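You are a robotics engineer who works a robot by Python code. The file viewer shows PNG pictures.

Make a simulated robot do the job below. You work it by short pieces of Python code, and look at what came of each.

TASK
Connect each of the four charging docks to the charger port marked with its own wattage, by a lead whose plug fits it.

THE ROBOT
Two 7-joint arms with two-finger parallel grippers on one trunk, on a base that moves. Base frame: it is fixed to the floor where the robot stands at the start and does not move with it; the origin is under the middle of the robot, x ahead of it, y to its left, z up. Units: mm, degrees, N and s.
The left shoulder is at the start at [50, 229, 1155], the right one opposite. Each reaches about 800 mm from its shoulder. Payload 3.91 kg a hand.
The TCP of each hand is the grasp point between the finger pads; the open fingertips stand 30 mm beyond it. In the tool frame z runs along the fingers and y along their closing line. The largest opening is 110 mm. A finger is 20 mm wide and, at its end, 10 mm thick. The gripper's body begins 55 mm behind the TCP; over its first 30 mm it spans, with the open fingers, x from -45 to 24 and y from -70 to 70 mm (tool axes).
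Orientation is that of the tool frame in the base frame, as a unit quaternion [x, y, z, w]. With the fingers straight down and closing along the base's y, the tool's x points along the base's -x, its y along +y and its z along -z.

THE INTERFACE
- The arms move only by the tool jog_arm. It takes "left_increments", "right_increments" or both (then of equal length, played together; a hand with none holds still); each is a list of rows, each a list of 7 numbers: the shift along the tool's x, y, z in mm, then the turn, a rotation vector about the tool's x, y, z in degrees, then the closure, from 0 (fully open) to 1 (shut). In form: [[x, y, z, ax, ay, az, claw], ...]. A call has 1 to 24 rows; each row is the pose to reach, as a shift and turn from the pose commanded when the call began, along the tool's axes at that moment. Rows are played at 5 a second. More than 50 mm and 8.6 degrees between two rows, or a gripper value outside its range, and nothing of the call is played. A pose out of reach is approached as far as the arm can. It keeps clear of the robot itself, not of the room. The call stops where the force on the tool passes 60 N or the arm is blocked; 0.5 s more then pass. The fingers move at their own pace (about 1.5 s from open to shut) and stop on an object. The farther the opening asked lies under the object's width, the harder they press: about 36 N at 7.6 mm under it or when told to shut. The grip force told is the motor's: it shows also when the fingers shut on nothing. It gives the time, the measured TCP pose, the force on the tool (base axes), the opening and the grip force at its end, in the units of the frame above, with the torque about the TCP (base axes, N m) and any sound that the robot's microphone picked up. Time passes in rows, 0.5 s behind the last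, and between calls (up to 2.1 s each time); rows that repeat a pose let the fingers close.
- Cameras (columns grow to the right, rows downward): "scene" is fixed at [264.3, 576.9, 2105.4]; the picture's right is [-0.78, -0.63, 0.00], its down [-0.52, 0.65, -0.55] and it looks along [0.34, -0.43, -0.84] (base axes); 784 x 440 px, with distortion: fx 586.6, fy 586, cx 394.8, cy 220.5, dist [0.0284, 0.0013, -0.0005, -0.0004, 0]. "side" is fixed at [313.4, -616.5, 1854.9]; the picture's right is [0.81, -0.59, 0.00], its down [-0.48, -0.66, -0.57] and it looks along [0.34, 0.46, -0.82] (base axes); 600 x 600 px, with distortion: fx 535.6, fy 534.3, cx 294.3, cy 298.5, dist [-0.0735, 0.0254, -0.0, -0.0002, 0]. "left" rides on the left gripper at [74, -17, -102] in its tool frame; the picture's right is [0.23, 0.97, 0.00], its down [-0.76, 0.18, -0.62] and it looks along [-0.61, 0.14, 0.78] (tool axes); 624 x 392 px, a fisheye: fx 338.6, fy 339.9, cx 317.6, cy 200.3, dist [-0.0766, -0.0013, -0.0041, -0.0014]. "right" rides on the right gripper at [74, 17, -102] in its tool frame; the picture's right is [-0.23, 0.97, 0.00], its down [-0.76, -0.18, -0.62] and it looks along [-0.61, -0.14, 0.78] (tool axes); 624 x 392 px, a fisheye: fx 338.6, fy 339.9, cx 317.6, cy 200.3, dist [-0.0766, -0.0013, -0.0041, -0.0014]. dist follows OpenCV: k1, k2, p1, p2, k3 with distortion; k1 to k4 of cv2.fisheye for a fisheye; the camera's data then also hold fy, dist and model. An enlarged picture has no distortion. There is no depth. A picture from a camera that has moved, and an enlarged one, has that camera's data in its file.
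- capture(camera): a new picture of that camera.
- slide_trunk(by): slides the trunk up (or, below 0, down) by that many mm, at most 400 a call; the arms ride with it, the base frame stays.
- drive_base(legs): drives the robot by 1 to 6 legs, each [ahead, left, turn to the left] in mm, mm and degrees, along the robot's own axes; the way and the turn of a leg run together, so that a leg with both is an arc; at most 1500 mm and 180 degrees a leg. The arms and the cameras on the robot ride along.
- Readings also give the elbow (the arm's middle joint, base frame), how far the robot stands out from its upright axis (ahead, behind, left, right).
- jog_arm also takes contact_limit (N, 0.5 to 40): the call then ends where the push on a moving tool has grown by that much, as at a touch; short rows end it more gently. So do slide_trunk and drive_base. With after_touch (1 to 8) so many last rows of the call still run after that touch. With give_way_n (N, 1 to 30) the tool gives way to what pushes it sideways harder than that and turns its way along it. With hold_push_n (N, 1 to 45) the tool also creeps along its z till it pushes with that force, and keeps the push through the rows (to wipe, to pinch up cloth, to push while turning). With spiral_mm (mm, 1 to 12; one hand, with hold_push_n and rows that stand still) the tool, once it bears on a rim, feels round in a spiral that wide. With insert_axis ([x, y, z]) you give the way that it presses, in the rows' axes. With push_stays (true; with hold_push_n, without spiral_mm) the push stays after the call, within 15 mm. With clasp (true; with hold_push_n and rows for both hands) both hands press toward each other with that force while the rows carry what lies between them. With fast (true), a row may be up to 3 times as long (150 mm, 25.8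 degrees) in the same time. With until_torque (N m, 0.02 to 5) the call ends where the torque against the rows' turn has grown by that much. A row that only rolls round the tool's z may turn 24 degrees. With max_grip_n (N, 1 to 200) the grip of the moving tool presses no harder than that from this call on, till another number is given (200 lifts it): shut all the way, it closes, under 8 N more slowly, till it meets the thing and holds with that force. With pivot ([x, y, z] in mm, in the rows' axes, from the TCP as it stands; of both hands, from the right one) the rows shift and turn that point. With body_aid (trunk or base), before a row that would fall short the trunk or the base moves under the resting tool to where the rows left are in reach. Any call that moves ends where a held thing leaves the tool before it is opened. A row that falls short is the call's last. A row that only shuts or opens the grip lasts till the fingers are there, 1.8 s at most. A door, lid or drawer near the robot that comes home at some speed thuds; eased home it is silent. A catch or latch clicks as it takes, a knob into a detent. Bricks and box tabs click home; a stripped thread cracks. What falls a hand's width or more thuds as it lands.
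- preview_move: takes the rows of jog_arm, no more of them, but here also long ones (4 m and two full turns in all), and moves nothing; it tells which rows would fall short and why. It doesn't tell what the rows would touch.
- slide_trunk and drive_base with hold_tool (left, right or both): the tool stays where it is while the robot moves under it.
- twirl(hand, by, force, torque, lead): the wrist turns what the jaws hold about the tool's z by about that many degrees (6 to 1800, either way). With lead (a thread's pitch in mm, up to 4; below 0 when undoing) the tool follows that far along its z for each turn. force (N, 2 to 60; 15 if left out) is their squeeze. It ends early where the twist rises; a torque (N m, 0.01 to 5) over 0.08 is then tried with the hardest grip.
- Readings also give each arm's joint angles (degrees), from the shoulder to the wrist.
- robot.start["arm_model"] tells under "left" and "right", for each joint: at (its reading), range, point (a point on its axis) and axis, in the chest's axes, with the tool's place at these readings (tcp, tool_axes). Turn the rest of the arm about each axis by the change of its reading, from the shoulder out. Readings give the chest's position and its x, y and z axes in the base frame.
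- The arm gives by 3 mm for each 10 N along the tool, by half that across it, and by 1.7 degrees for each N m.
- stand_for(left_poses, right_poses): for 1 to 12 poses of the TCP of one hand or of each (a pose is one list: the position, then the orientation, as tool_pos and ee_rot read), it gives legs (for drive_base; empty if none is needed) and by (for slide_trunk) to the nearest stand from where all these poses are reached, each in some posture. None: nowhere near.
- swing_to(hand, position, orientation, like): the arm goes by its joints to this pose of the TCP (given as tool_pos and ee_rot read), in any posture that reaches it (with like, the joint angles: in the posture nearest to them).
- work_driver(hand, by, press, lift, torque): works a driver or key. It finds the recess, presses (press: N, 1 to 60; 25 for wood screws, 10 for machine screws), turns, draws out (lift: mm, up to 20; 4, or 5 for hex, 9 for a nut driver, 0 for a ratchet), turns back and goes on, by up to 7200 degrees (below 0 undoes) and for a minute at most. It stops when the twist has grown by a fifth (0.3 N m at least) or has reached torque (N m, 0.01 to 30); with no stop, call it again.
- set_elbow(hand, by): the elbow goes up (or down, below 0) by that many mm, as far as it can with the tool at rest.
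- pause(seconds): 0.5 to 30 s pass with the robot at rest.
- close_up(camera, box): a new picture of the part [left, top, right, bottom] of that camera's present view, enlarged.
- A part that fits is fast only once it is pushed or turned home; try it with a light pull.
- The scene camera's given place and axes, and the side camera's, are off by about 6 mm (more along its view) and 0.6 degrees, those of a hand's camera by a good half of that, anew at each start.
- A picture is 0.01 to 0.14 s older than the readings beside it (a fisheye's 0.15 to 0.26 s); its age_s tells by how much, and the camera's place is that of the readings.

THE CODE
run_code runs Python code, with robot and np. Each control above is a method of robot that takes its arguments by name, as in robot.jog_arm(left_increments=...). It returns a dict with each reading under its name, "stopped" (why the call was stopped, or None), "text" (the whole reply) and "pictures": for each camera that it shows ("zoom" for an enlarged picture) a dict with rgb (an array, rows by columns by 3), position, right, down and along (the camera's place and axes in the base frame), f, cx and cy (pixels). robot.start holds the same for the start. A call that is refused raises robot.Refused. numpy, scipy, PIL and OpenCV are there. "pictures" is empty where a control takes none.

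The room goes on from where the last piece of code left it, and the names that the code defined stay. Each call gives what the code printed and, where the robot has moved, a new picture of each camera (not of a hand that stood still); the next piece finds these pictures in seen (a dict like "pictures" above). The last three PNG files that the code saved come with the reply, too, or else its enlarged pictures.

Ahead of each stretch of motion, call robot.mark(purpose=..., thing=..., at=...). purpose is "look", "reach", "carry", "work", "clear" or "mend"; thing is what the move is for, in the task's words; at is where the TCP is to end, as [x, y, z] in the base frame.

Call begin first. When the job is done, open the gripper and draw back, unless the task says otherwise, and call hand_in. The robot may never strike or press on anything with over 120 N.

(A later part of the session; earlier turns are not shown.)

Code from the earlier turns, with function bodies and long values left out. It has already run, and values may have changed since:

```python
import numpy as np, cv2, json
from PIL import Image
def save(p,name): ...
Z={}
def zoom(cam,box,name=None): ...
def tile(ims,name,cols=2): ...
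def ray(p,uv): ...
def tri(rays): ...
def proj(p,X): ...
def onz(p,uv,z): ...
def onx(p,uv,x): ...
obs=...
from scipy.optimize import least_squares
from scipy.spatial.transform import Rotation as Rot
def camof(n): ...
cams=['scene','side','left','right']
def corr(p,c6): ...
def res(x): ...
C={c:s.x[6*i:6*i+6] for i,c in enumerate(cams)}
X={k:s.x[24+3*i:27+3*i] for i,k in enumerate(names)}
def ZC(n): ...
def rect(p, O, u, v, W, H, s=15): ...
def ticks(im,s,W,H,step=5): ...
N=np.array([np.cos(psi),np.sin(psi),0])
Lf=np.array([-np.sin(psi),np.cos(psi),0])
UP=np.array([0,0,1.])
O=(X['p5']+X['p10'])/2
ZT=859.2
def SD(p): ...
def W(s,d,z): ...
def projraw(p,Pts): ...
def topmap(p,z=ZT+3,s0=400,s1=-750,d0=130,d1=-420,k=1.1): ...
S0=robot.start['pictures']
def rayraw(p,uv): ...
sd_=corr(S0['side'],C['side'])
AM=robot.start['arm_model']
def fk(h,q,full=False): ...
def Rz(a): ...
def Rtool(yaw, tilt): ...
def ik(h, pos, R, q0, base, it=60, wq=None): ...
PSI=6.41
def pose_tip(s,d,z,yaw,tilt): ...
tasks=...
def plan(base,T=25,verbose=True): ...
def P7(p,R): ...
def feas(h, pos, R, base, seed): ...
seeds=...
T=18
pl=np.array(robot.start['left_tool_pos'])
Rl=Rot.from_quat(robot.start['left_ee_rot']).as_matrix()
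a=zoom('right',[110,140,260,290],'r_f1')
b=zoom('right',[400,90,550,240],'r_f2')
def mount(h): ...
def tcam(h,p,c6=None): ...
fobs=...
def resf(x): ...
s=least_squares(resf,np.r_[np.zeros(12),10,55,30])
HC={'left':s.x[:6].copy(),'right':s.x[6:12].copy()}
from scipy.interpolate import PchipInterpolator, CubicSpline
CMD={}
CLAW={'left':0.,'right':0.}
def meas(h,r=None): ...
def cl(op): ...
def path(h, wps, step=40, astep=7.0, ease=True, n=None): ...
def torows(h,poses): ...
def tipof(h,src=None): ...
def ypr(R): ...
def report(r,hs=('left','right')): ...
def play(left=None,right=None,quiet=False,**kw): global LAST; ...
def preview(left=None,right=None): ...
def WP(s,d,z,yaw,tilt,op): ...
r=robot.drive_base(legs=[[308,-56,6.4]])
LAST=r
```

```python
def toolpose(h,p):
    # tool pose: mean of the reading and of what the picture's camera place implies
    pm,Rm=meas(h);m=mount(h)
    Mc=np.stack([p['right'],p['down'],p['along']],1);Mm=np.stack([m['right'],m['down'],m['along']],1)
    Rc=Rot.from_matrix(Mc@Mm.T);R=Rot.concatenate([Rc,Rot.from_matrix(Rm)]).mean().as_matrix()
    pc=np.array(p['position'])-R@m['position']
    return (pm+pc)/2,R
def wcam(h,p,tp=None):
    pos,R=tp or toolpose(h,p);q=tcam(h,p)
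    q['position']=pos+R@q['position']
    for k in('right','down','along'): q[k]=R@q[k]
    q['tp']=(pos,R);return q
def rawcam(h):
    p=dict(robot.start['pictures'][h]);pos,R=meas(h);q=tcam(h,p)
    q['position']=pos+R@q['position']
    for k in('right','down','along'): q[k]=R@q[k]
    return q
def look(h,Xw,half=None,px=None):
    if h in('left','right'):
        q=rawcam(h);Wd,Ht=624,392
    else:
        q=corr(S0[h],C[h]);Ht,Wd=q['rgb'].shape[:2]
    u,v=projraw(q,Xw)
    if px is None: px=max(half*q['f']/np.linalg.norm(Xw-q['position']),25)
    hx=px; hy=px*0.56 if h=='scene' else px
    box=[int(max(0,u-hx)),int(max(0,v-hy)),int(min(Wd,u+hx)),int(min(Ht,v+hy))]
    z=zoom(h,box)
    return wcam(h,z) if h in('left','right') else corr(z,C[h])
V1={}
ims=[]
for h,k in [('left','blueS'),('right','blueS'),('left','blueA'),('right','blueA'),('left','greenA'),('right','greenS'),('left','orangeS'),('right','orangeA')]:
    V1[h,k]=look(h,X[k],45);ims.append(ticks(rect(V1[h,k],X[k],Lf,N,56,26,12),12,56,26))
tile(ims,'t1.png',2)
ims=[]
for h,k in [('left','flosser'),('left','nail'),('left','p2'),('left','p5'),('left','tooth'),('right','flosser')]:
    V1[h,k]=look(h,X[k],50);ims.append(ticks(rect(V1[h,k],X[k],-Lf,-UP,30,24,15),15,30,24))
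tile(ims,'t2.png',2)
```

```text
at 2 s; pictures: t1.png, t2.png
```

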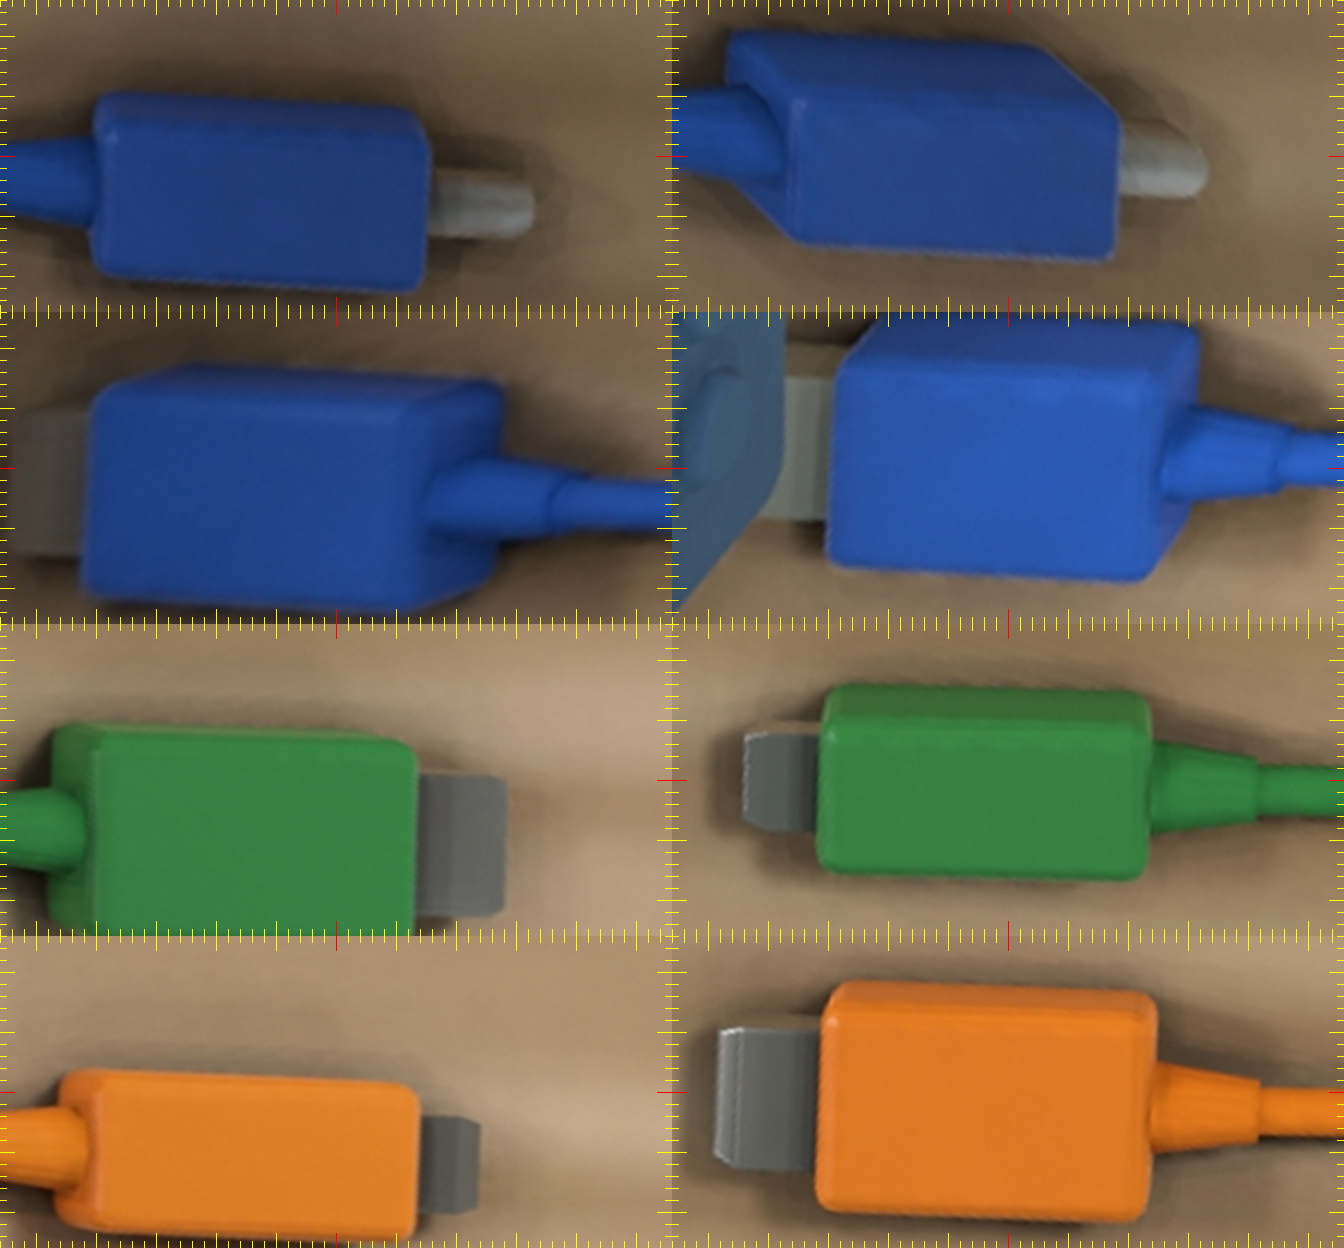

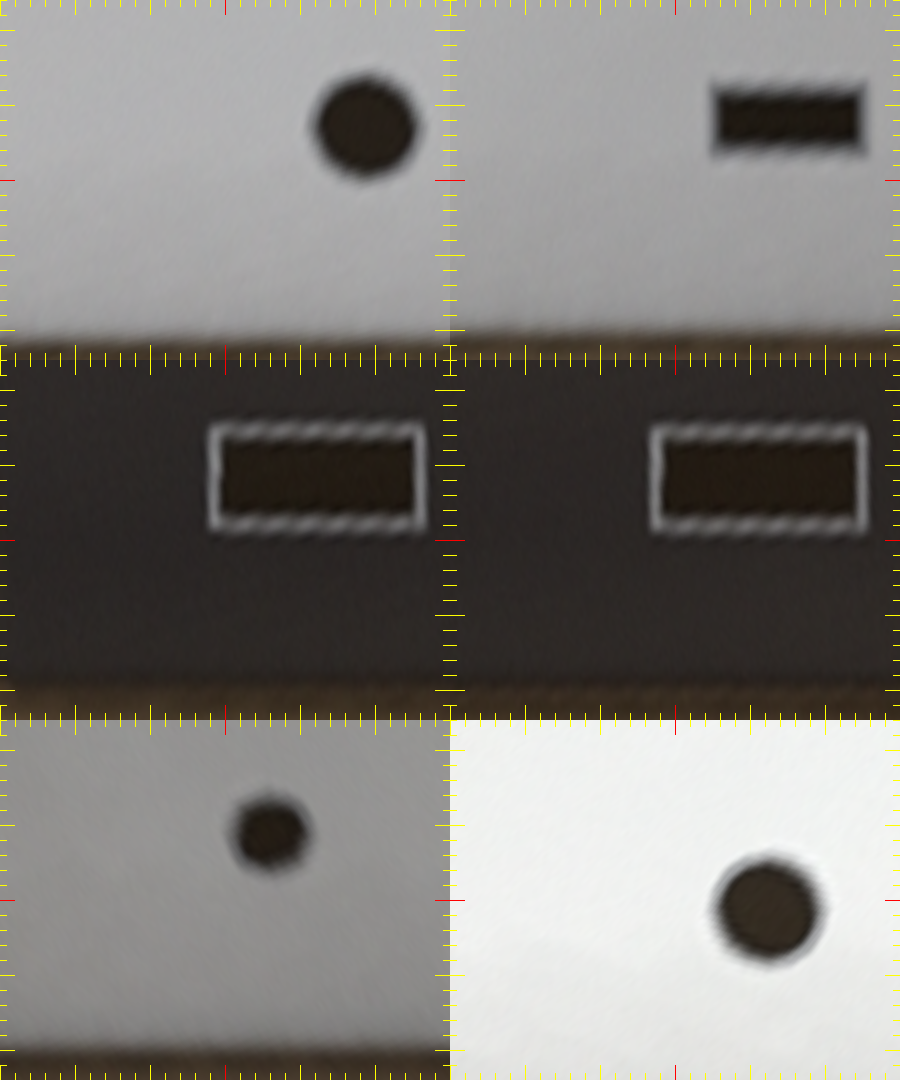

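```python
def rpt(O_,u,v,Wm,Hm,s,px,py): return np.asarray(O_)+np.asarray(u)*(px/s-Wm/2)+np.asarray(v)*(py/s-Hm/2)
# observation store: (point, camera, picture, stop id, uv, sigma px)
STOPS={}; OBS=[]
r0=robot.start
_L=LAST; LAST=r0
for h,n in (('left','l_a'),('right','r_a')): STOPS[h,0]=toolpose(h,Z[n])
LAST=_L
for k in obs:
    for n,uv in obs[k]:
        c=camof(n);OBS.append((k,c,Z[n],(c,0) if c in HC else None,np.array(uv,float),2.5 if n[0] in 'zsc' else 3))
def addobs(k,h,view,stop,pt,sig=2.5):
    if h in HC: STOPS[h,stop]=view['tp']
    OBS.append((k,h,view,(h,stop) if h in HC else None,proj(view,pt),sig))
for (h,k),pp in {('left','blueS'):(261,205),('right','blueS'):(282,178),('left','blueA'):(248,191),('right','blueA'):(323,161),('left','greenA'):(252,216),('right','greenS'):(312,175),('left','orangeS'):(253,221),('right','orangeA'):(314,177)}.items():
    addobs(k,h,V1[h,k],1,rpt(X[k],Lf,N,56,26,12,*pp),3)
for (h,k),pp in {('left','flosser'):(366,127),('left','nail'):(339,121),('left','p2'):(318,117),('left','p5'):(309,119),('left','tooth'):(271,113),('right','flosser'):(318,190)}.items():
    addobs(k,h,V1[h,k],1,rpt(X[k],-Lf,-UP,30,24,15,*pp),2)
FOBS=[(h,Z[n],sg,55.,np.array(uv,float)) for h in fobs for n,sg,uv in fobs[h]]
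def bundle(verbose=True,extra=None):
    global C,HC,X,O,N,Lf,PSI,STC,FG
    names=sorted({o[0] for o in OBS});st=list(STOPS)
    def unpack(x):
        Cc={c:x[6*i:6*i+6] for i,c in enumerate(cams)};g=x[24:27];i0=27
        S={k:x[i0+6*i:i0+6*i+6] for i,k in enumerate(st)};i0+=6*len(st)
        return Cc,g,S,{k:x[i0+3*i:i0+3*i+3] for i,k in enumerate(names)}
    def res(x):
        Cc,g,S,Xx=unpack(x);r=[]
        for c in cams:
            s=1 if c in('scene','side') else .55
            r+=list(Cc[c][:3]/(np.array([4,4,7])*s))+list(Cc[c][3:]/(0.45*s))
        r+=list((g-[10,55,30])/[.5,.3,.3])
        TC={h:corr(mount(h),Cc[h]) for h in HC}; FC={c:corr({k:S0[c][k] for k in('position','right','down','along')},Cc[c]) for c in('scene','side')}
        WC={}
        for k in st:
            r+=list(S[k][:3]/0.8)+list(S[k][3:]/0.1)
            pos=STOPS[k][0]+S[k][:3];R=Rot.from_rotvec(np.radians(S[k][3:])).as_matrix()@STOPS[k][1];t=TC[k[0]]
            WC[k]={'position':pos+R@t['position'],**{a:R@t[a] for a in('right','down','along')}}
        for k,c,p,stp,uv,sg in OBS:
            q=dict(WC[stp] if stp else FC[c],f=p['f'],cx=p['cx'],cy=p['cy']);r+=list((proj(q,Xx[k])-uv)/sg)
        for h,p,sg,hw,uv in FOBS:
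            q=dict(TC[h],f=p['f'],cx=p['cx'],cy=p['cy']);r+=list((proj(q,[sg[0]*g[0],sg[1]*(g[1]-55+hw),g[2]])-uv)/2)
        for grp in (['p2','p5','p10','p15','flosser','nail','face','tooth'],['greenA','orangeA','blueA','greyA','orangeS','greenS','blueS','greyS'],['ch_top_fl','ch_top_fr','ch_top_bl','ch_top_br']):
            zz=np.array([Xx[k][2] for k in grp]); r+=list((zz-zz.mean())/0.3)
        if extra: r+=extra(Xx)
        return np.array(r)
    x0=np.concatenate([C['scene'],C['side'],HC['left'],HC['right'],[10,55,30],np.zeros(6*len(st))]+[X[k] for k in names])
    s=least_squares(res,x0,loss='soft_l1',f_scale=2.5);Cc,FG,STC,Xx=unpack(s.x)
    C={c:Cc[c].copy() for c in('scene','side')};HC={c:Cc[c].copy() for c in('left','right')};X.update({k:v.copy() for k,v in Xx.items()})
    sdv=unpack(np.sqrt(np.diag(np.linalg.inv(s.jac.T@s.jac))))[3]
    row=np.array([X[k] for k in['flosser','nail','p2','p5','p10','p15','face','tooth']]);sl=np.polyfit(row[:,1],row[:,0],1)[0]
    if verbose:
        print('cost',s.cost,'n',len(s.fun),'psi',-np.degrees(np.arctan(sl)));print(Cc,FG);print(STC)
        for k in names: print(k,SD(X[k]),sdv[k])
bundle()
```

```text
cost 15.976685318240557 n 219 psi 6.315372038375811
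{'scene': array([-5.89, -0.56,  2.73, -0.13, -0.89,  0.62]), 'side': array([-1.11, -2.29,  1.37,  0.07, -0.19, -0.07]), 'left': array([-2.99, -0.77,  3.88,  0.03,  0.45, -0.03]), 'right': array([-3.76,  0.6 ,  2.97, -0.17, -0.22, -0.07])} [ 9.64 55.12 29.97]
{('left', 0): array([ 0.02, -0.02, -0.04,  0.04, -0.01, -0.01]), ('right', 0): array([ 0.09, -0.22, -0.02, -0.01, -0.01, -0.04]), ('left', 1): array([-0.26,  0.33, -0.04,  0.04,  0.02,  0.03]), ('right', 1): array([-0.05, -0.29,  0.09, -0.01, -0.01,  0.02])}
blueA [-335.02 -174.74  864.52] [1.67 1.4  1.87]
blueS [ 137.32 -148.7   864.5 ] [1.5  1.05 1.86]
ch_bot_fl [ 82.34   7.4  883.86] [2.18 1.48 2.61]
ch_top_bl [ 82.18  83.07 940.75] [2.25 1.55 2.06]
ch_top_br [-89.26  83.83 940.75] [2.28 1.48 2.06]
ch_top_fl [ 81.49   4.33 940.74] [2.03 1.44 2.06]
ch_top_fr [-89.85   7.41 940.78] [2.07 1.39 2.06]
corner [ 347.26 -368.21  854.25] [2.23 2.81 3.99]
face [-168.58    4.72  899.42] [2.11 1.45 1.99]
flosser [282.26   5.73 899.42] [1.9  1.55 1.99]
greenA [ 304.34 -241.97  864.49] [1.4  1.33 1.87]
greenS [-168.59 -255.32  864.47] [1.33 0.93 1.88]
greyA [-590.99 -336.59  864.5 ] [1.78 2.11 1.88]
greyS [-118.02 -335.66  864.48] [1.36 0.97 1.87]
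nail [162.02   5.45 899.44] [1.9  1.23 1.99]
orangeA [-190.91 -305.34  864.45] [1.23 0.95 1.88]
orangeS [ 281.69 -286.87  864.47] [1.34 1.24 1.87]
p10 [-24.19   5.15 899.44] [2.04 1.39 1.99]
p15 [-66.65   5.02 899.43] [2.05 1.39 1.99]
p2 [ 59.83   5.32 899.45] [1.89 1.08 1.99]
p5 [ 17.79   5.28 899.44] [1.9  1.06 1.99]
tooth [-288.73    4.92  899.43] [2.04 1.53 1.98]
at 2 s; pictures: none, as the robot has not moved
```

```python
PSI=6.32;psi=np.radians(PSI);N=np.array([np.cos(psi),np.sin(psi),0]);Lf=np.array([-np.sin(psi),np.cos(psi),0])
O=(X['p5']+X['p10'])/2;O[2]=0;ZT=854.5;T=18
for k in X: print(k,SD(X[k]))
for h in CMD: CMD[h]=STOPS[h,1]
def hover(s,d,yaw,up=32,op=38,tilt=None):
    tilt=T if tilt is None else tilt
    p,R=pose_tip(s,d,ZT+4.3,yaw,tilt);return (p-R[:,2]*up,R,cl(op))
s,d,_=SD(X['blueA'])
hv=hover(s,d,-92.3)
pr=path('right',[(hv[0]+[-15,20,70],Rtool(PSI-75,14),cl(50)),hv]);print(len(pr))
preview(right=pr)
```

```text
flosser [285.46   0.07 899.42]
nail [165.22  -0.03 899.44]
p2 [ 63.02   0.   899.45]
p5 [ 20.99   0.03 899.44]
p10 [-20.99  -0.03 899.44]
p15 [-63.45  -0.1  899.43]
face [-165.38   -0.24  899.42]
tooth [-285.53    0.15  899.43]
greenA [ 307.15 -247.67  864.49]
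orangeS [ 284.43 -292.53  864.47]
blueS [ 140.28 -154.14  864.5 ]
greenS [-165.8  -260.28  864.47]
orangeA [-188.2  -310.26  864.45]
greyS [-115.36 -340.7   864.48]
blueA [-332.1  -179.44  864.52]
greyA [-588.33 -340.89  864.5 ]
ch_top_fl [ 84.69  -1.02 940.74]
ch_top_fr [-86.64   2.33 940.78]
ch_top_bl [ 85.5   77.72 940.75]
ch_top_br [-85.94  78.75 940.75]
ch_bot_fl [ 85.54   2.05 883.86]
corner [ 349.88 -373.98  854.25]
15
every row is in reach
at 2 s; pictures: scene, side
```

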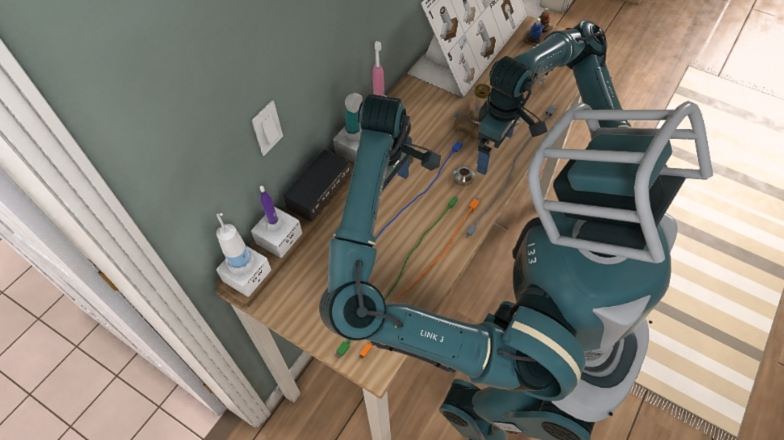

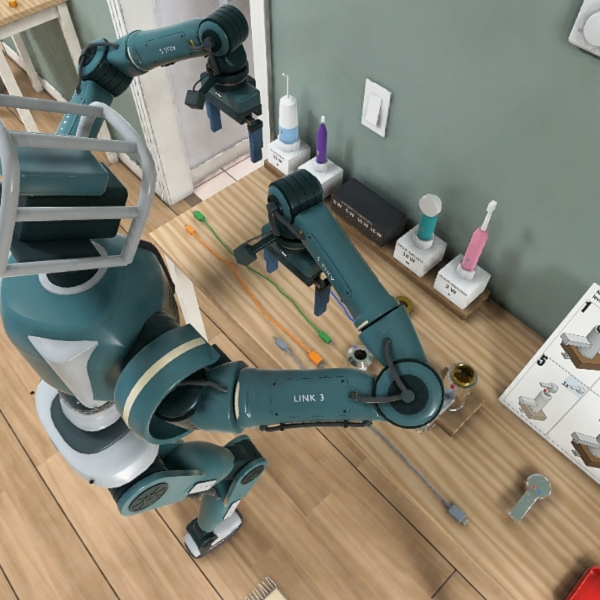

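```python
def mark(purpose,thing,p): robot.mark(purpose=purpose,thing=thing,at=[round(float(v),1) for v in p])
mark('reach','blue lead, USB plug',pose_tip(s,d,ZT+4.3,-92.3,T)[0])
r=play(right=pr)
v=look('right',X['blueA'],45);V1['right','blueA',2]=v
save(v,'t1.png');Image.fromarray(ticks(rect(v,X['blueA'],Lf,N,56,26,12),12,56,26)).save('t2.png')
print(tipof('right',v['tp']),ypr(v['tp'][1]))
```

```text
t 6.2 stopped None
  right tip [-321.48 -179.28  888.51] cmd [-322.22 -179.04  889.23] ypr [-92.45  18.25   0.04] F(s,d,z) [ 0.03 -0.3   0.1 ] op 38.0 grip 0.1 q [91.4, 52.0, -102.7, 97.9, -102.7, 92.1, -40.8]
   right joints allow a turn about the tool's z of: [210.0, -130.0] | robot x, y, heading: [302.5, -41.4, 6.4] | chest position: [304.1, -40.9, 1157.2]
[-321.73 -179.05  888.36] [-92.49  18.2    0.  ]
at 6 s; pictures: scene, right, side, t1.png, t2.png
```

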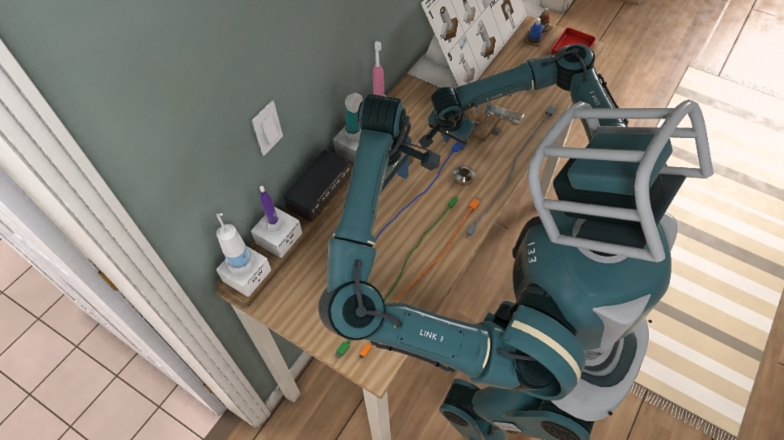

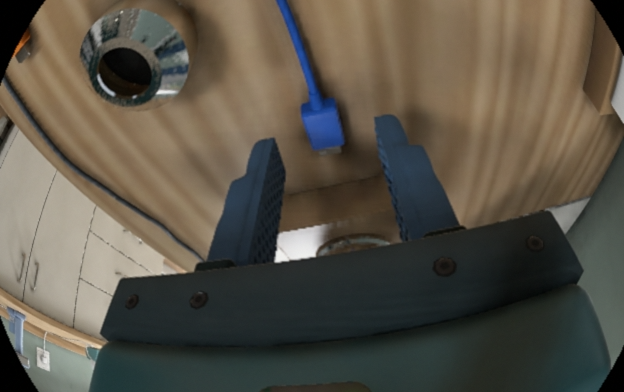

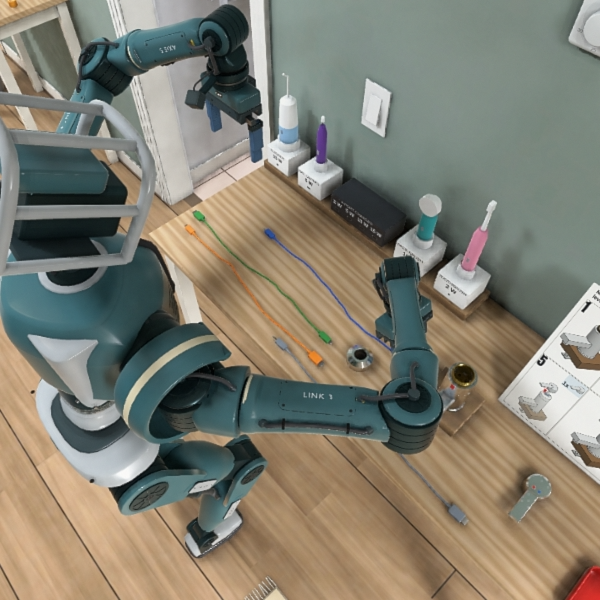

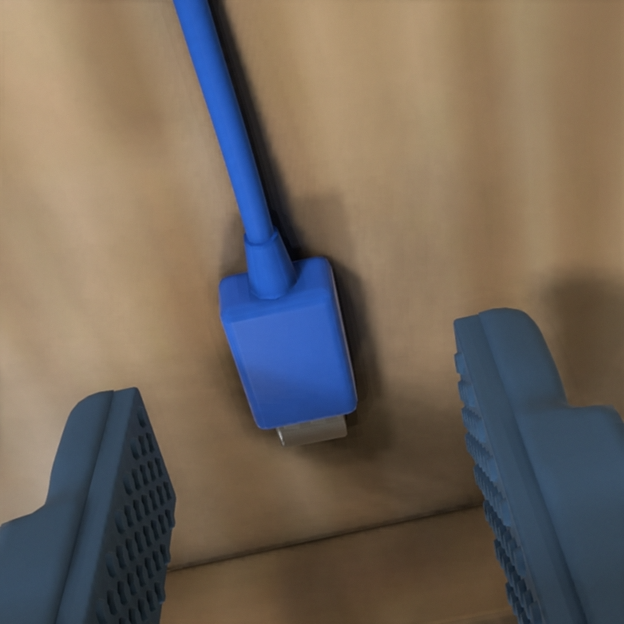

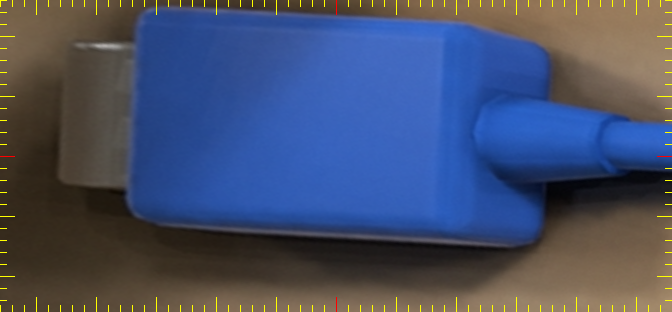

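```python
tp=v['tp']
for t,uv in [((FG[0],-19.1,30),(138,388)),((-FG[0],-19.1,30),(175,497)),((FG[0],19.1,30),(455,321))]:
    print(proj(v,tp[0]+tp[1]@np.array(t)),uv)
addobs('blueA','right',v,2,rpt(X['blueA'],Lf,N,56,26,12,299,123),2)
FOBS+=[('right',v,(1,-1),19.,np.array([138,388.])),('right',v,(-1,-1),19.,np.array([175,497.])),('right',v,(1,1),19.,np.array([455,321.]))]
bundle()
def fkw(h,r=None):
    r=r or LAST;p,R=fk(h,r[h+'_joint angles']);A=np.array(r['chest axes']).T
    return np.array(r['chest position'])+A@p,A@R
print(tipof('right',fkw('right')),ypr(fkw('right')[1]))
```

```text
[154.78 382.53] (138, 388)
[192.94 495.74] (175, 497)
[429.88 324.15] (455, 321)
cost 54.19295301586966 n 233 psi 6.324533904630925
{'scene': array([-4.24, -0.67, -1.66, -0.1 , -0.88,  0.59]), 'side': array([-1.98, -2.82, -2.56,  0.13, -0.27, -0.11]), 'left': array([-3.58,  0.1 , -2.63,  0.02,  0.59, -0.03]), 'right': array([-3.76,  1.43, -3.21, -0.2 , -0.24, -0.11])} [ 9.97 57.73 30.09]
{('left', 0): array([-0.01, -0.04, -0.1 ,  0.03,  0.  , -0.  ]), ('right', 0): array([ 0.06, -0.3 , -0.08, -0.02,  0.  , -0.04]), ('left', 1): array([-0.06,  0.82, -0.31,  0.06,  0.02,  0.04]), ('right', 1): array([ 0.17, -0.09, -0.17,  0.  , -0.01,  0.03]), ('right', 2): array([-0.26, -0.55,  0.56, -0.01,  0.  , -0.  ])}
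blueA [-331.26 -181.73  869.33] [0.78 1.23 1.46]
blueS [ 140.99 -156.97  869.4 ] [1.13 0.89 1.49]
ch_bot_fl [ 86.44  -0.86 888.85] [1.75 1.36 2.4 ]
ch_top_bl [ 86.46  74.82 945.61] [1.76 1.42 1.86]
ch_top_br [-84.95  75.96 945.61] [1.68 1.42 1.86]
ch_top_fl [ 85.58  -3.86 945.6 ] [1.6  1.33 1.85]
ch_top_fr [-85.74  -0.41 945.63] [1.53 1.33 1.85]
corner [ 350.69 -377.11  859.04] [2.19 2.75 3.86]
face [-164.44   -3.    904.42] [1.5  1.39 1.75]
flosser [286.41  -2.77 904.44] [1.53 1.28 1.74]
greenA [ 307.91 -250.74  869.38] [1.24 1.12 1.5 ]
greenS [-165.09 -262.82  869.33] [0.87 0.86 1.5 ]
greyA [-587.46 -343.05  869.38] [1.28 1.83 1.5 ]
greyS [-114.72 -343.18  869.34] [1.04 0.92 1.49]
nail [166.    -2.83 904.45] [1.45 1.04 1.75]
orangeA [-187.54 -312.82  869.31] [0.84 0.88 1.5 ]
orangeS [ 285.1  -295.61  869.36] [1.2  1.06 1.49]
p10 [-20.09  -2.88 904.44] [1.51 1.31 1.75]
p15 [-62.54  -2.93 904.44] [1.5  1.32 1.75]
p2 [ 63.73  -2.79 904.47] [1.38 0.95 1.75]
p5 [ 21.68  -2.76 904.46] [1.35 0.95 1.74]
tooth [-284.42   -2.57  904.42] [1.32 1.45 1.73]
[-322.48 -179.3   888.23] [-92.4   18.14  -0.04]
at 6 s; pictures: none, as the robot has not moved
```

```python
import inspect
FPRI=(np.array([10,57.7,30]),np.array([.4,2,.7]))
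def bundle(verbose=True,extra=None):
    global C,HC,X,STC,FG
    names=sorted({o[0] for o in OBS});st=list(STOPS)
    def unpack(x):
        Cc={c:x[6*i:6*i+6] for i,c in enumerate(cams)};g=x[24:27];i0=27
        S={k:x[i0+6*i:i0+6*i+6] for i,k in enumerate(st)};i0+=6*len(st)
        return Cc,g,S,{k:x[i0+3*i:i0+3*i+3] for i,k in enumerate(names)}
    def res(x):
        Cc,g,S,Xx=unpack(x);r=[]
        for c in cams:
            s=1 if c in('scene','side') else .55
            r+=list(Cc[c][:3]/(np.array([4,4,7])*s))+list(Cc[c][3:]/(0.45*s))
        r+=list((g-FPRI[0])/FPRI[1])
        TC={h:corr(mount(h),Cc[h]) for h in HC}; FC={c:corr({k:S0[c][k] for k in('position','right','down','along')},Cc[c]) for c in('scene','side')}
        WC={}
        for k in st:
            r+=list(S[k][:3]/0.8)+list(S[k][3:]/0.1)
            pos=STOPS[k][0]+S[k][:3];R=Rot.from_rotvec(np.radians(S[k][3:])).as_matrix()@STOPS[k][1];t=TC[k[0]]
            WC[k]={'position':pos+R@t['position'],**{a:R@t[a] for a in('right','down','along')}}
        for k,c,p,stp,uv,sg in OBS:
            q=dict(WC[stp] if stp else FC[c],f=p['f'],cx=p['cx'],cy=p['cy']);r+=list((proj(q,Xx[k])-uv)/sg)
        for h,p,sg,hw,uv in FOBS:
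            q=dict(TC[h],f=p['f'],cx=p['cx'],cy=p['cy']);r+=list((proj(q,[sg[0]*g[0],sg[1]*(g[1]-55+hw),g[2]])-uv)/2)
        for grp in (['p2','p5','p10','p15','flosser','nail','face','tooth'],['greenA','orangeA','blueA','greyA','orangeS','greenS','blueS','greyS'],['ch_top_fl','ch_top_fr','ch_top_bl','ch_top_br']):
            zz=np.array([Xx[k][2] for k in grp]); r+=list((zz-zz.mean())/0.3)
        if extra: r+=extra(Xx)
        return np.array(r)
    x0=np.concatenate([C['scene'],C['side'],HC['left'],HC['right'],FG,np.zeros(6*len(st))]+[X[k] for k in names])
    s=least_squares(res,x0,loss='soft_l1',f_scale=2.5);Cc,FG,STC,Xx=unpack(s.x)
    C={c:Cc[c].copy() for c in('scene','side')};HC={c:Cc[c].copy() for c in('left','right')};X.update({k:v.copy() for k,v in Xx.items()})
    sdv=unpack(np.sqrt(np.diag(np.linalg.inv(s.jac.T@s.jac))))[3]
    row=np.array([X[k] for k in['flosser','nail','p2','p5','p10','p15','face','tooth']]);sl=np.polyfit(row[:,1],row[:,0],1)[0]
    if verbose:
        print('cost',s.cost,'n',len(s.fun),'psi',-np.degrees(np.arctan(sl)));print(Cc,FG);print(STC)
        for k in names: print(k,SD(X[k]),sdv[k])
bundle()
```

```text
cost 32.420241570144924 n 233 psi 6.353470722083244
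{'scene': array([-3.61, -0.52, -4.14, -0.1 , -0.89,  0.55]), 'side': array([-2.09, -2.65, -4.42,  0.14, -0.3 , -0.15]), 'left': array([-3.89,  0.07, -4.61,  0.03,  0.68, -0.04]), 'right': array([-3.96,  1.53, -5.35, -0.18, -0.24, -0.14])} [10.11 58.72 30.75]
{('left', 0): array([-0.12, -0.02, -0.13,  0.02,  0.01,  0.  ]), ('right', 0): array([ 0.01, -0.35, -0.17, -0.03,  0.01, -0.04]), ('left', 1): array([ 0.07,  1.15, -0.39,  0.07,  0.01,  0.04]), ('right', 1): array([ 0.47,  0.09, -0.41,  0.  , -0.02,  0.04]), ('right', 2): array([-0.5 , -1.01,  1.05, -0.02,  0.01, -0.  ])}
blueA [-331.17 -182.11  869.89] [0.79 1.25 1.6 ]
blueS [ 141.64 -157.79  870.02] [1.13 0.91 1.62]
ch_bot_fl [ 87.16  -1.48 889.52] [1.76 1.37 2.49]
ch_top_bl [ 87.25  74.29 946.32] [1.77 1.43 1.97]
ch_top_br [-84.36  75.55 946.32] [1.69 1.43 1.97]
ch_top_fl [ 86.3   -4.47 946.31] [1.61 1.34 1.96]
ch_top_fr [-85.21  -0.89 946.34] [1.54 1.33 1.96]
corner [ 351.36 -378.5   859.92] [2.18 2.77 3.93]
face [-164.     -3.46  905.14] [1.51 1.4  1.86]
flosser [287.42  -3.46 905.17] [1.54 1.3  1.86]
greenA [ 308.73 -251.85  869.99] [1.23 1.14 1.63]
greenS [-164.89 -263.53  869.93] [0.88 0.87 1.63]
greyA [-587.73 -343.48  869.97] [1.29 1.85 1.63]
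greyS [-114.51 -343.96  869.95] [1.03 0.92 1.62]
nail [166.75  -3.45 905.17] [1.46 1.06 1.87]
orangeA [-187.42 -313.61  869.91] [0.85 0.88 1.63]
orangeS [ 285.82 -296.77  869.97] [1.18 1.08 1.62]
p10 [-19.49  -3.44 905.16] [1.52 1.32 1.86]
p15 [-61.99  -3.45 905.16] [1.51 1.33 1.86]
p2 [ 64.32  -3.37 905.19] [1.38 0.97 1.86]
p5 [ 22.23  -3.32 905.18] [1.36 0.97 1.86]
tooth [-284.04   -2.96  905.14] [1.33 1.46 1.85]
at 6 s; pictures: none, as the robot has not moved
```

```python
ZT=859.9
O=(X['p5']+X['p10'])/2;O[2]=0
def recam(h,v): 
    return wcam(h,v,v['tp'])
v2=recam('right',v); pc=onz(v2,OBS[-1][4],ZT+10); print(SD(pc),SD(X['blueA']))
CMD['right']=((v['tp'][0]+CMD['right'][0])/2,v['tp'][1])
s,d,_=SD(pc)
g=WP(s,d,ZT+4.3,-92.5,T,36)
p0=CMD['right'][0]
rows=[(p0+(g[0]+4*UP-p0)*u,g[1],g[2]) for u in (.3,.65,1)]+[(g[0]+k*UP,g[1],g[2]) for k in (3,2,1,0.2,-.6,-1.4,-2.2,-3,-3.8)]
r=play(right=rows,contact_limit=2)
v=look('right',pc,40);save(v,'t1.png');print(tipof('right',v['tp']),tipof('right',fkw('right')))
```

```text
[-330.22 -177.81  869.9 ] [-332.54 -178.73  869.89]
!! deviation/stop
t 9.5 stopped stopped in row 12 (right hand): the force on the tool changed by as much as was asked; the commanded pose now lies on the row's line, as far along as the tool got
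  right tip [-329.74 -176.91  863.39] cmd [-329.74 -176.91  863.39] ypr [-92.47  18.16  -0.04] F(s,d,z) [-0.52  0.14 -0.7 ] op 36.4 grip 0.2 q [88.7, 52.3, -103.6, 96.9, -104.8, 89.1, -41.0]
   right joints allow a turn about the tool's z of: [210.0, -130.0] | robot x, y, heading: [302.5, -41.4, 6.4] | chest position: [304.1, -40.9, 1157.1] | stopped in row 12 (right hand): the force on the tool changed by as much as was asked; the commanded pose now lies on the row's line, as far along as the tool got
[-329.52 -176.32  863.22] [-330.62 -176.68  863.11]
at 10 s; pictures: scene, right, side, t1.png
```

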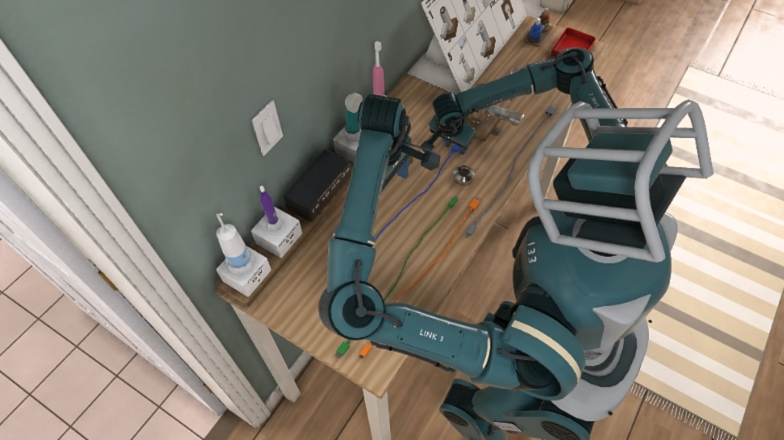

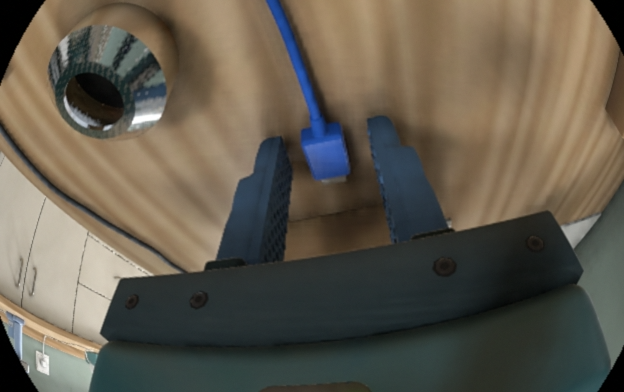

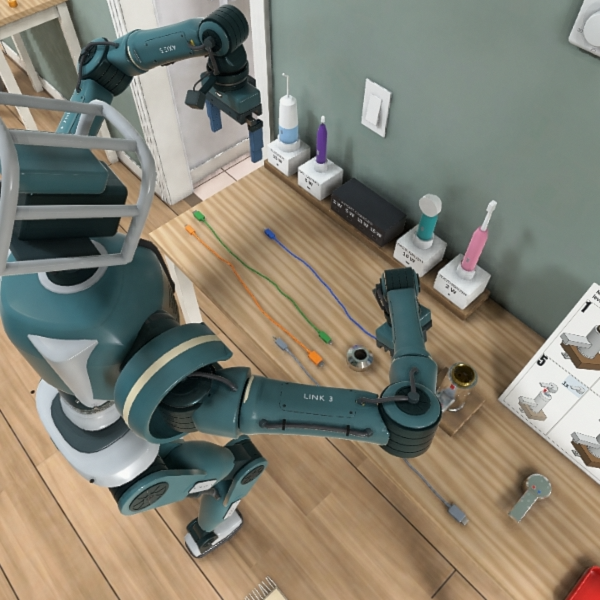

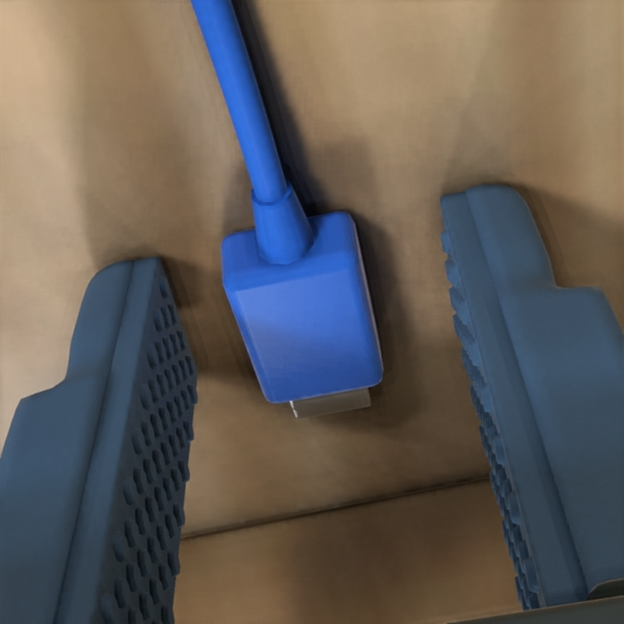

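```python
ZT=860.0
CMD['right']=v['tp']
tp=v['tp'];Image.fromarray(ticks(rect(v,W(*tipof('right',tp)[:2],870),Lf,N,56,36,15),15,56,36)).save('t2.png')
p,R=CMD['right']
mark('reach','blue lead, USB plug',p)
r=play(right=[(p+0.6*UP,R,cl(26)),(p+0.6*UP,R,1.0),(p+0.6*UP,R,1.0)])
vg=look('right',pc,px=45);save(vg,'t1.png');print(tipof('right',vg['tp']),tipof('right',fkw('right')))
```

```text
t 10.7 stopped None
  right tip [-331.47 -177.71  864.39] cmd [-329.52 -176.32  863.82] ypr [-92.47  18.16  -0.04] F(s,d,z) [-0.25 -0.43  0.8 ] op 16.8 grip 35.7 q [88.7, 52.5, -103.6, 97.2, -104.8, 89.1, -40.9]
   right joints allow a turn about the tool's z of: [210.0, -130.0] | robot x, y, heading: [302.5, -41.4, 6.4] | chest position: [304.1, -40.9, 1157.2]
[-331.46 -177.34  863.77] [-330.7  -177.9   863.19]
at 11 s; pictures: scene, right, side, t2.png, t1.png
```

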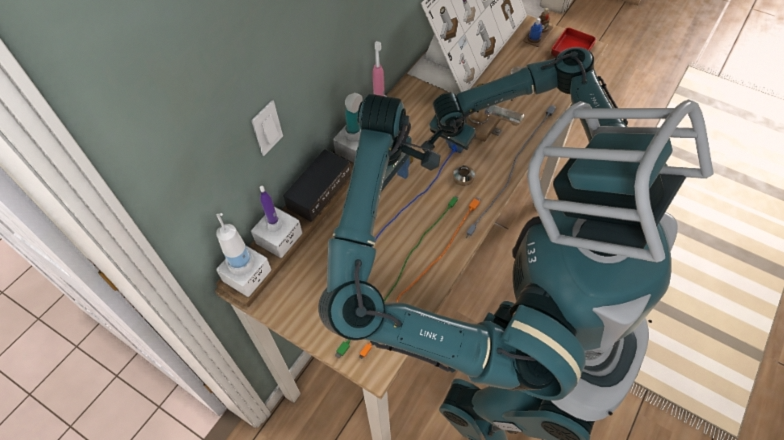

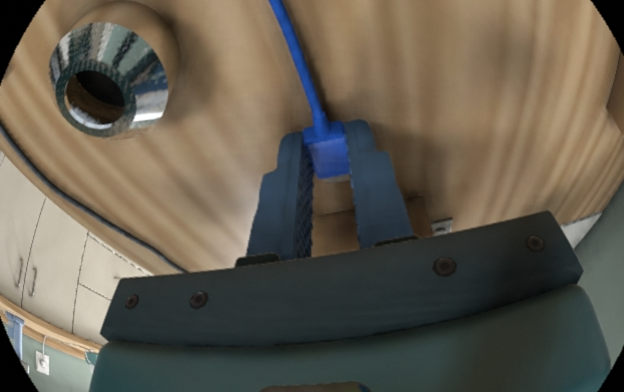

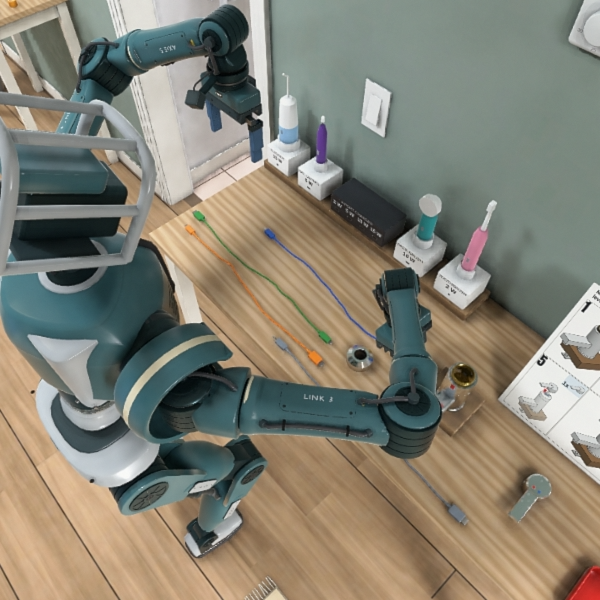

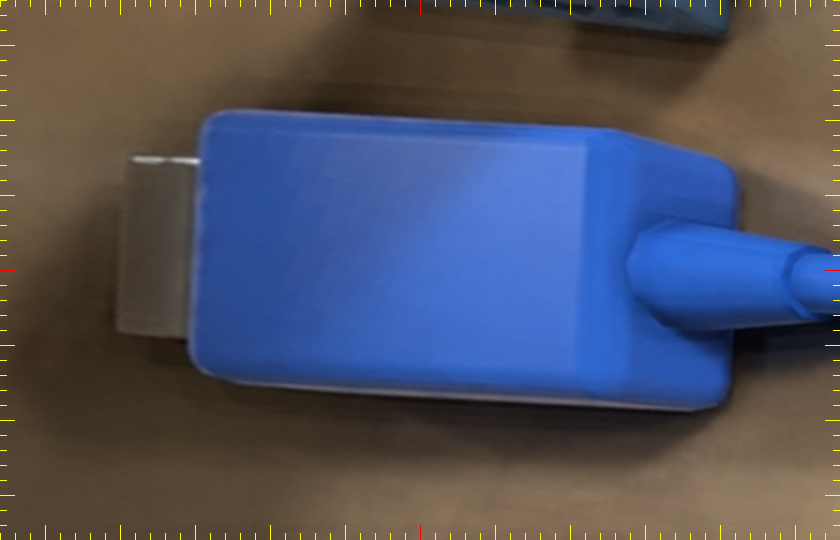

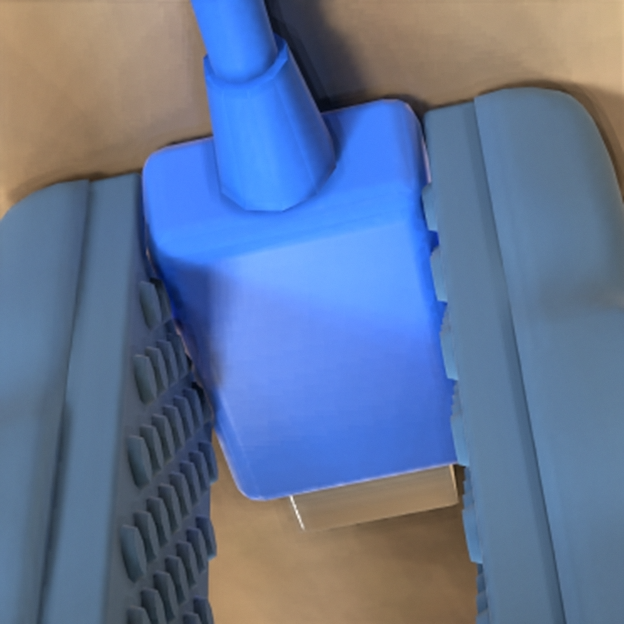

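```python
def fuse(h,v=None):
    ps=[meas(h),fkw(h)]+([v['tp']] if v is not None else [])
    return np.mean([p for p,R in ps],0),Rot.from_matrix([R for p,R in ps]).mean().as_matrix()
CMD['right']=fuse('right',vg);print(tipof('right',CMD['right']))
s,d,z=SD(X['p15']);print(s,d,z)
wps=[WP(-322,-177,895,-90,T,0),WP(-230,-160,935,-62,T,0),WP(-110,-105,930,-18,T,0),WP(s-2,-55,908,0,T,0),WP(s,-34,903.8,0,T,0)]
pr=path('right',wps,step=35);print(len(pr))
mark('carry','blue lead, USB plug to the 15 W port',wps[-1][0])
r=play(right=pr)
va=look('right',W(s,-18,905),px=70);save(va,'t1.png');print(tipof('right',va['tp']),tipof('right',fkw('right')))
vs=look('side',W(s,-18,905),px=50);vc=look('scene',W(s,-18,905),px=65);save(vs,'t2.png');save(vc,'t3.png')
```

```text
[-331.21 -177.65  863.78]
-63.35979885484878 -0.07492057463629422 905.1578077944351
17
t 14.5 stopped None
  right tip [-62.87 -34.94 903.49] cmd [-63.36 -34.   903.8 ] ypr [ 0.35 18.11  0.33] F(s,d,z) [0.15 0.42 0.6 ] op 16.8 grip 35.6 q [89.3, 17.2, -97.5, 70.9, -102.9, 71.8, -123.4]
   right joints allow a turn about the tool's z of: [320.0, -50.0] | robot x, y, heading: [302.5, -41.4, 6.4] | chest position: [304.6, -39.7, 1158.0]
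[-62.79 -34.42 904.13] [-62.37 -34.94 903.89]
at 15 s; pictures: scene, right, side, t1.png, t2.png, t3.png
```

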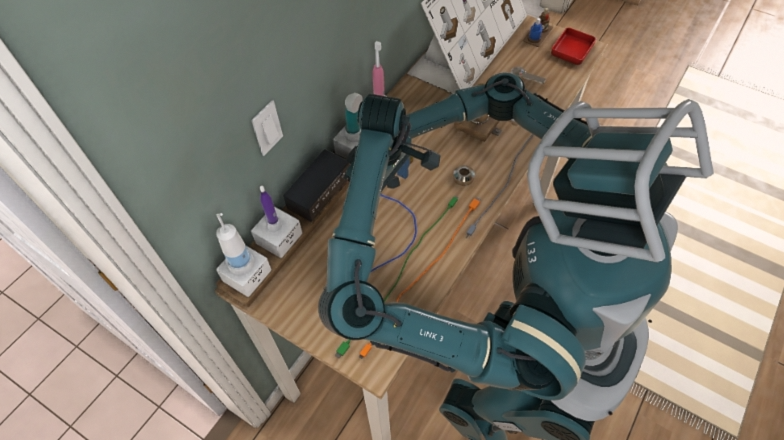

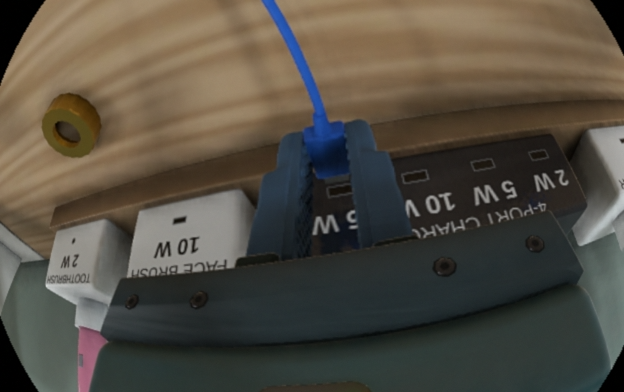

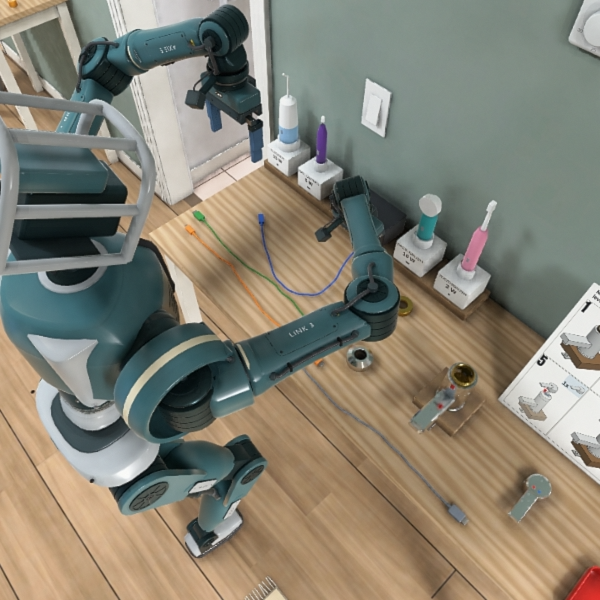

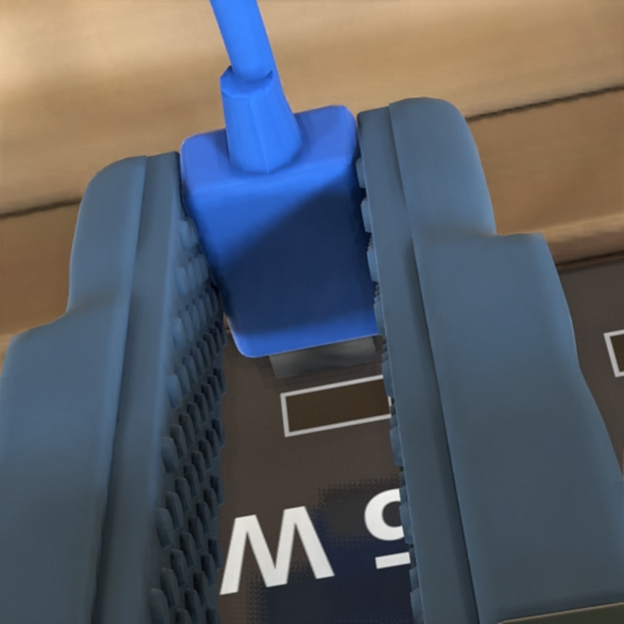

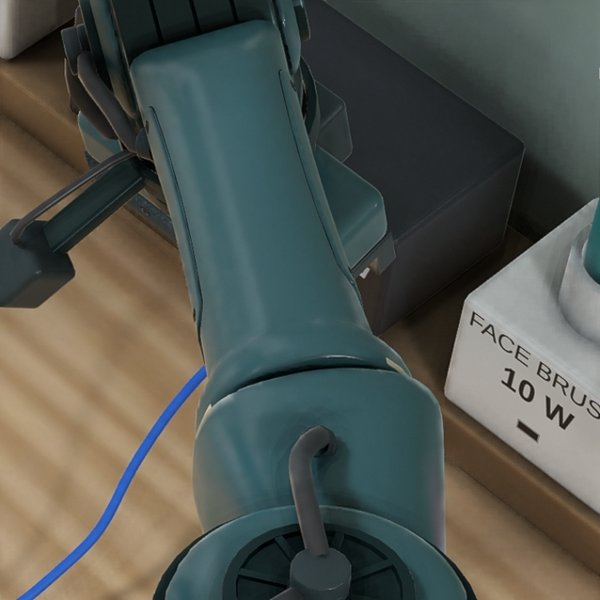

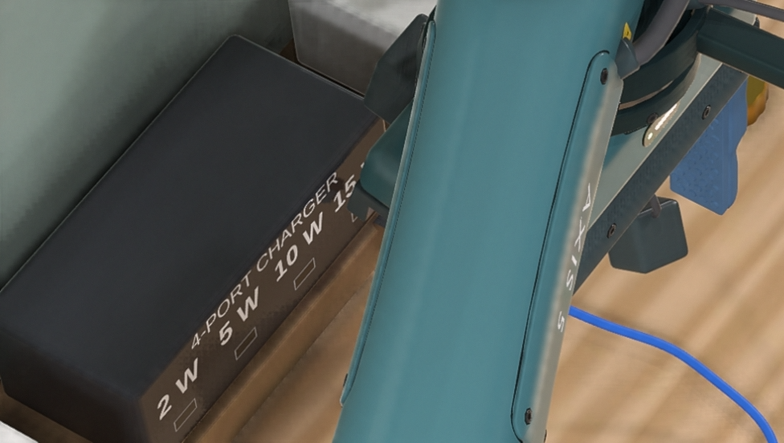

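```python
V3={};ims=[]
for k in ['p2','p5','p10','p15','face','tooth']:
    V3[k]=look('right',X[k],px=50);ims.append(ticks(rect(V3[k],X[k],-Lf,-UP,24,16,20),20,24,16))
tile(ims,'t1.png',2)
def boxpts(c,f,hl,hw,hh):
    l=np.cross(UP,f);return np.array([c+a*hl*f+b*hw*l+e*hh*UP for a in(-1,1) for b in(-1,1) for e in(-1,1)])
EDG=[(0,1),(0,2),(1,3),(2,3),(4,5),(4,6),(5,7),(6,7),(0,4),(1,5),(2,6),(3,7)]
def drawbox(im,v,pts,col):
    uv=projraw(v,pts)
    for a,b in EDG: cv2.line(im,tuple(np.round(uv[a]*8).astype(int)),tuple(np.round(uv[b]*8).astype(int)),col,1,cv2.LINE_AA,3)
vb=look('right',W(*tipof('right')),px=48)
tp=vb['tp'];tipw=tp[0]+30*tp[1][:,2]
Image.fromarray(ticks(rect(vb,tipw+6.3*UP,-Lf,-N,30,70,13),13,30,70)).save('t2.png')
save(vb,'t3.png')
```

```text
at 15 s; pictures: t1.png, t2.png, t3.png
```

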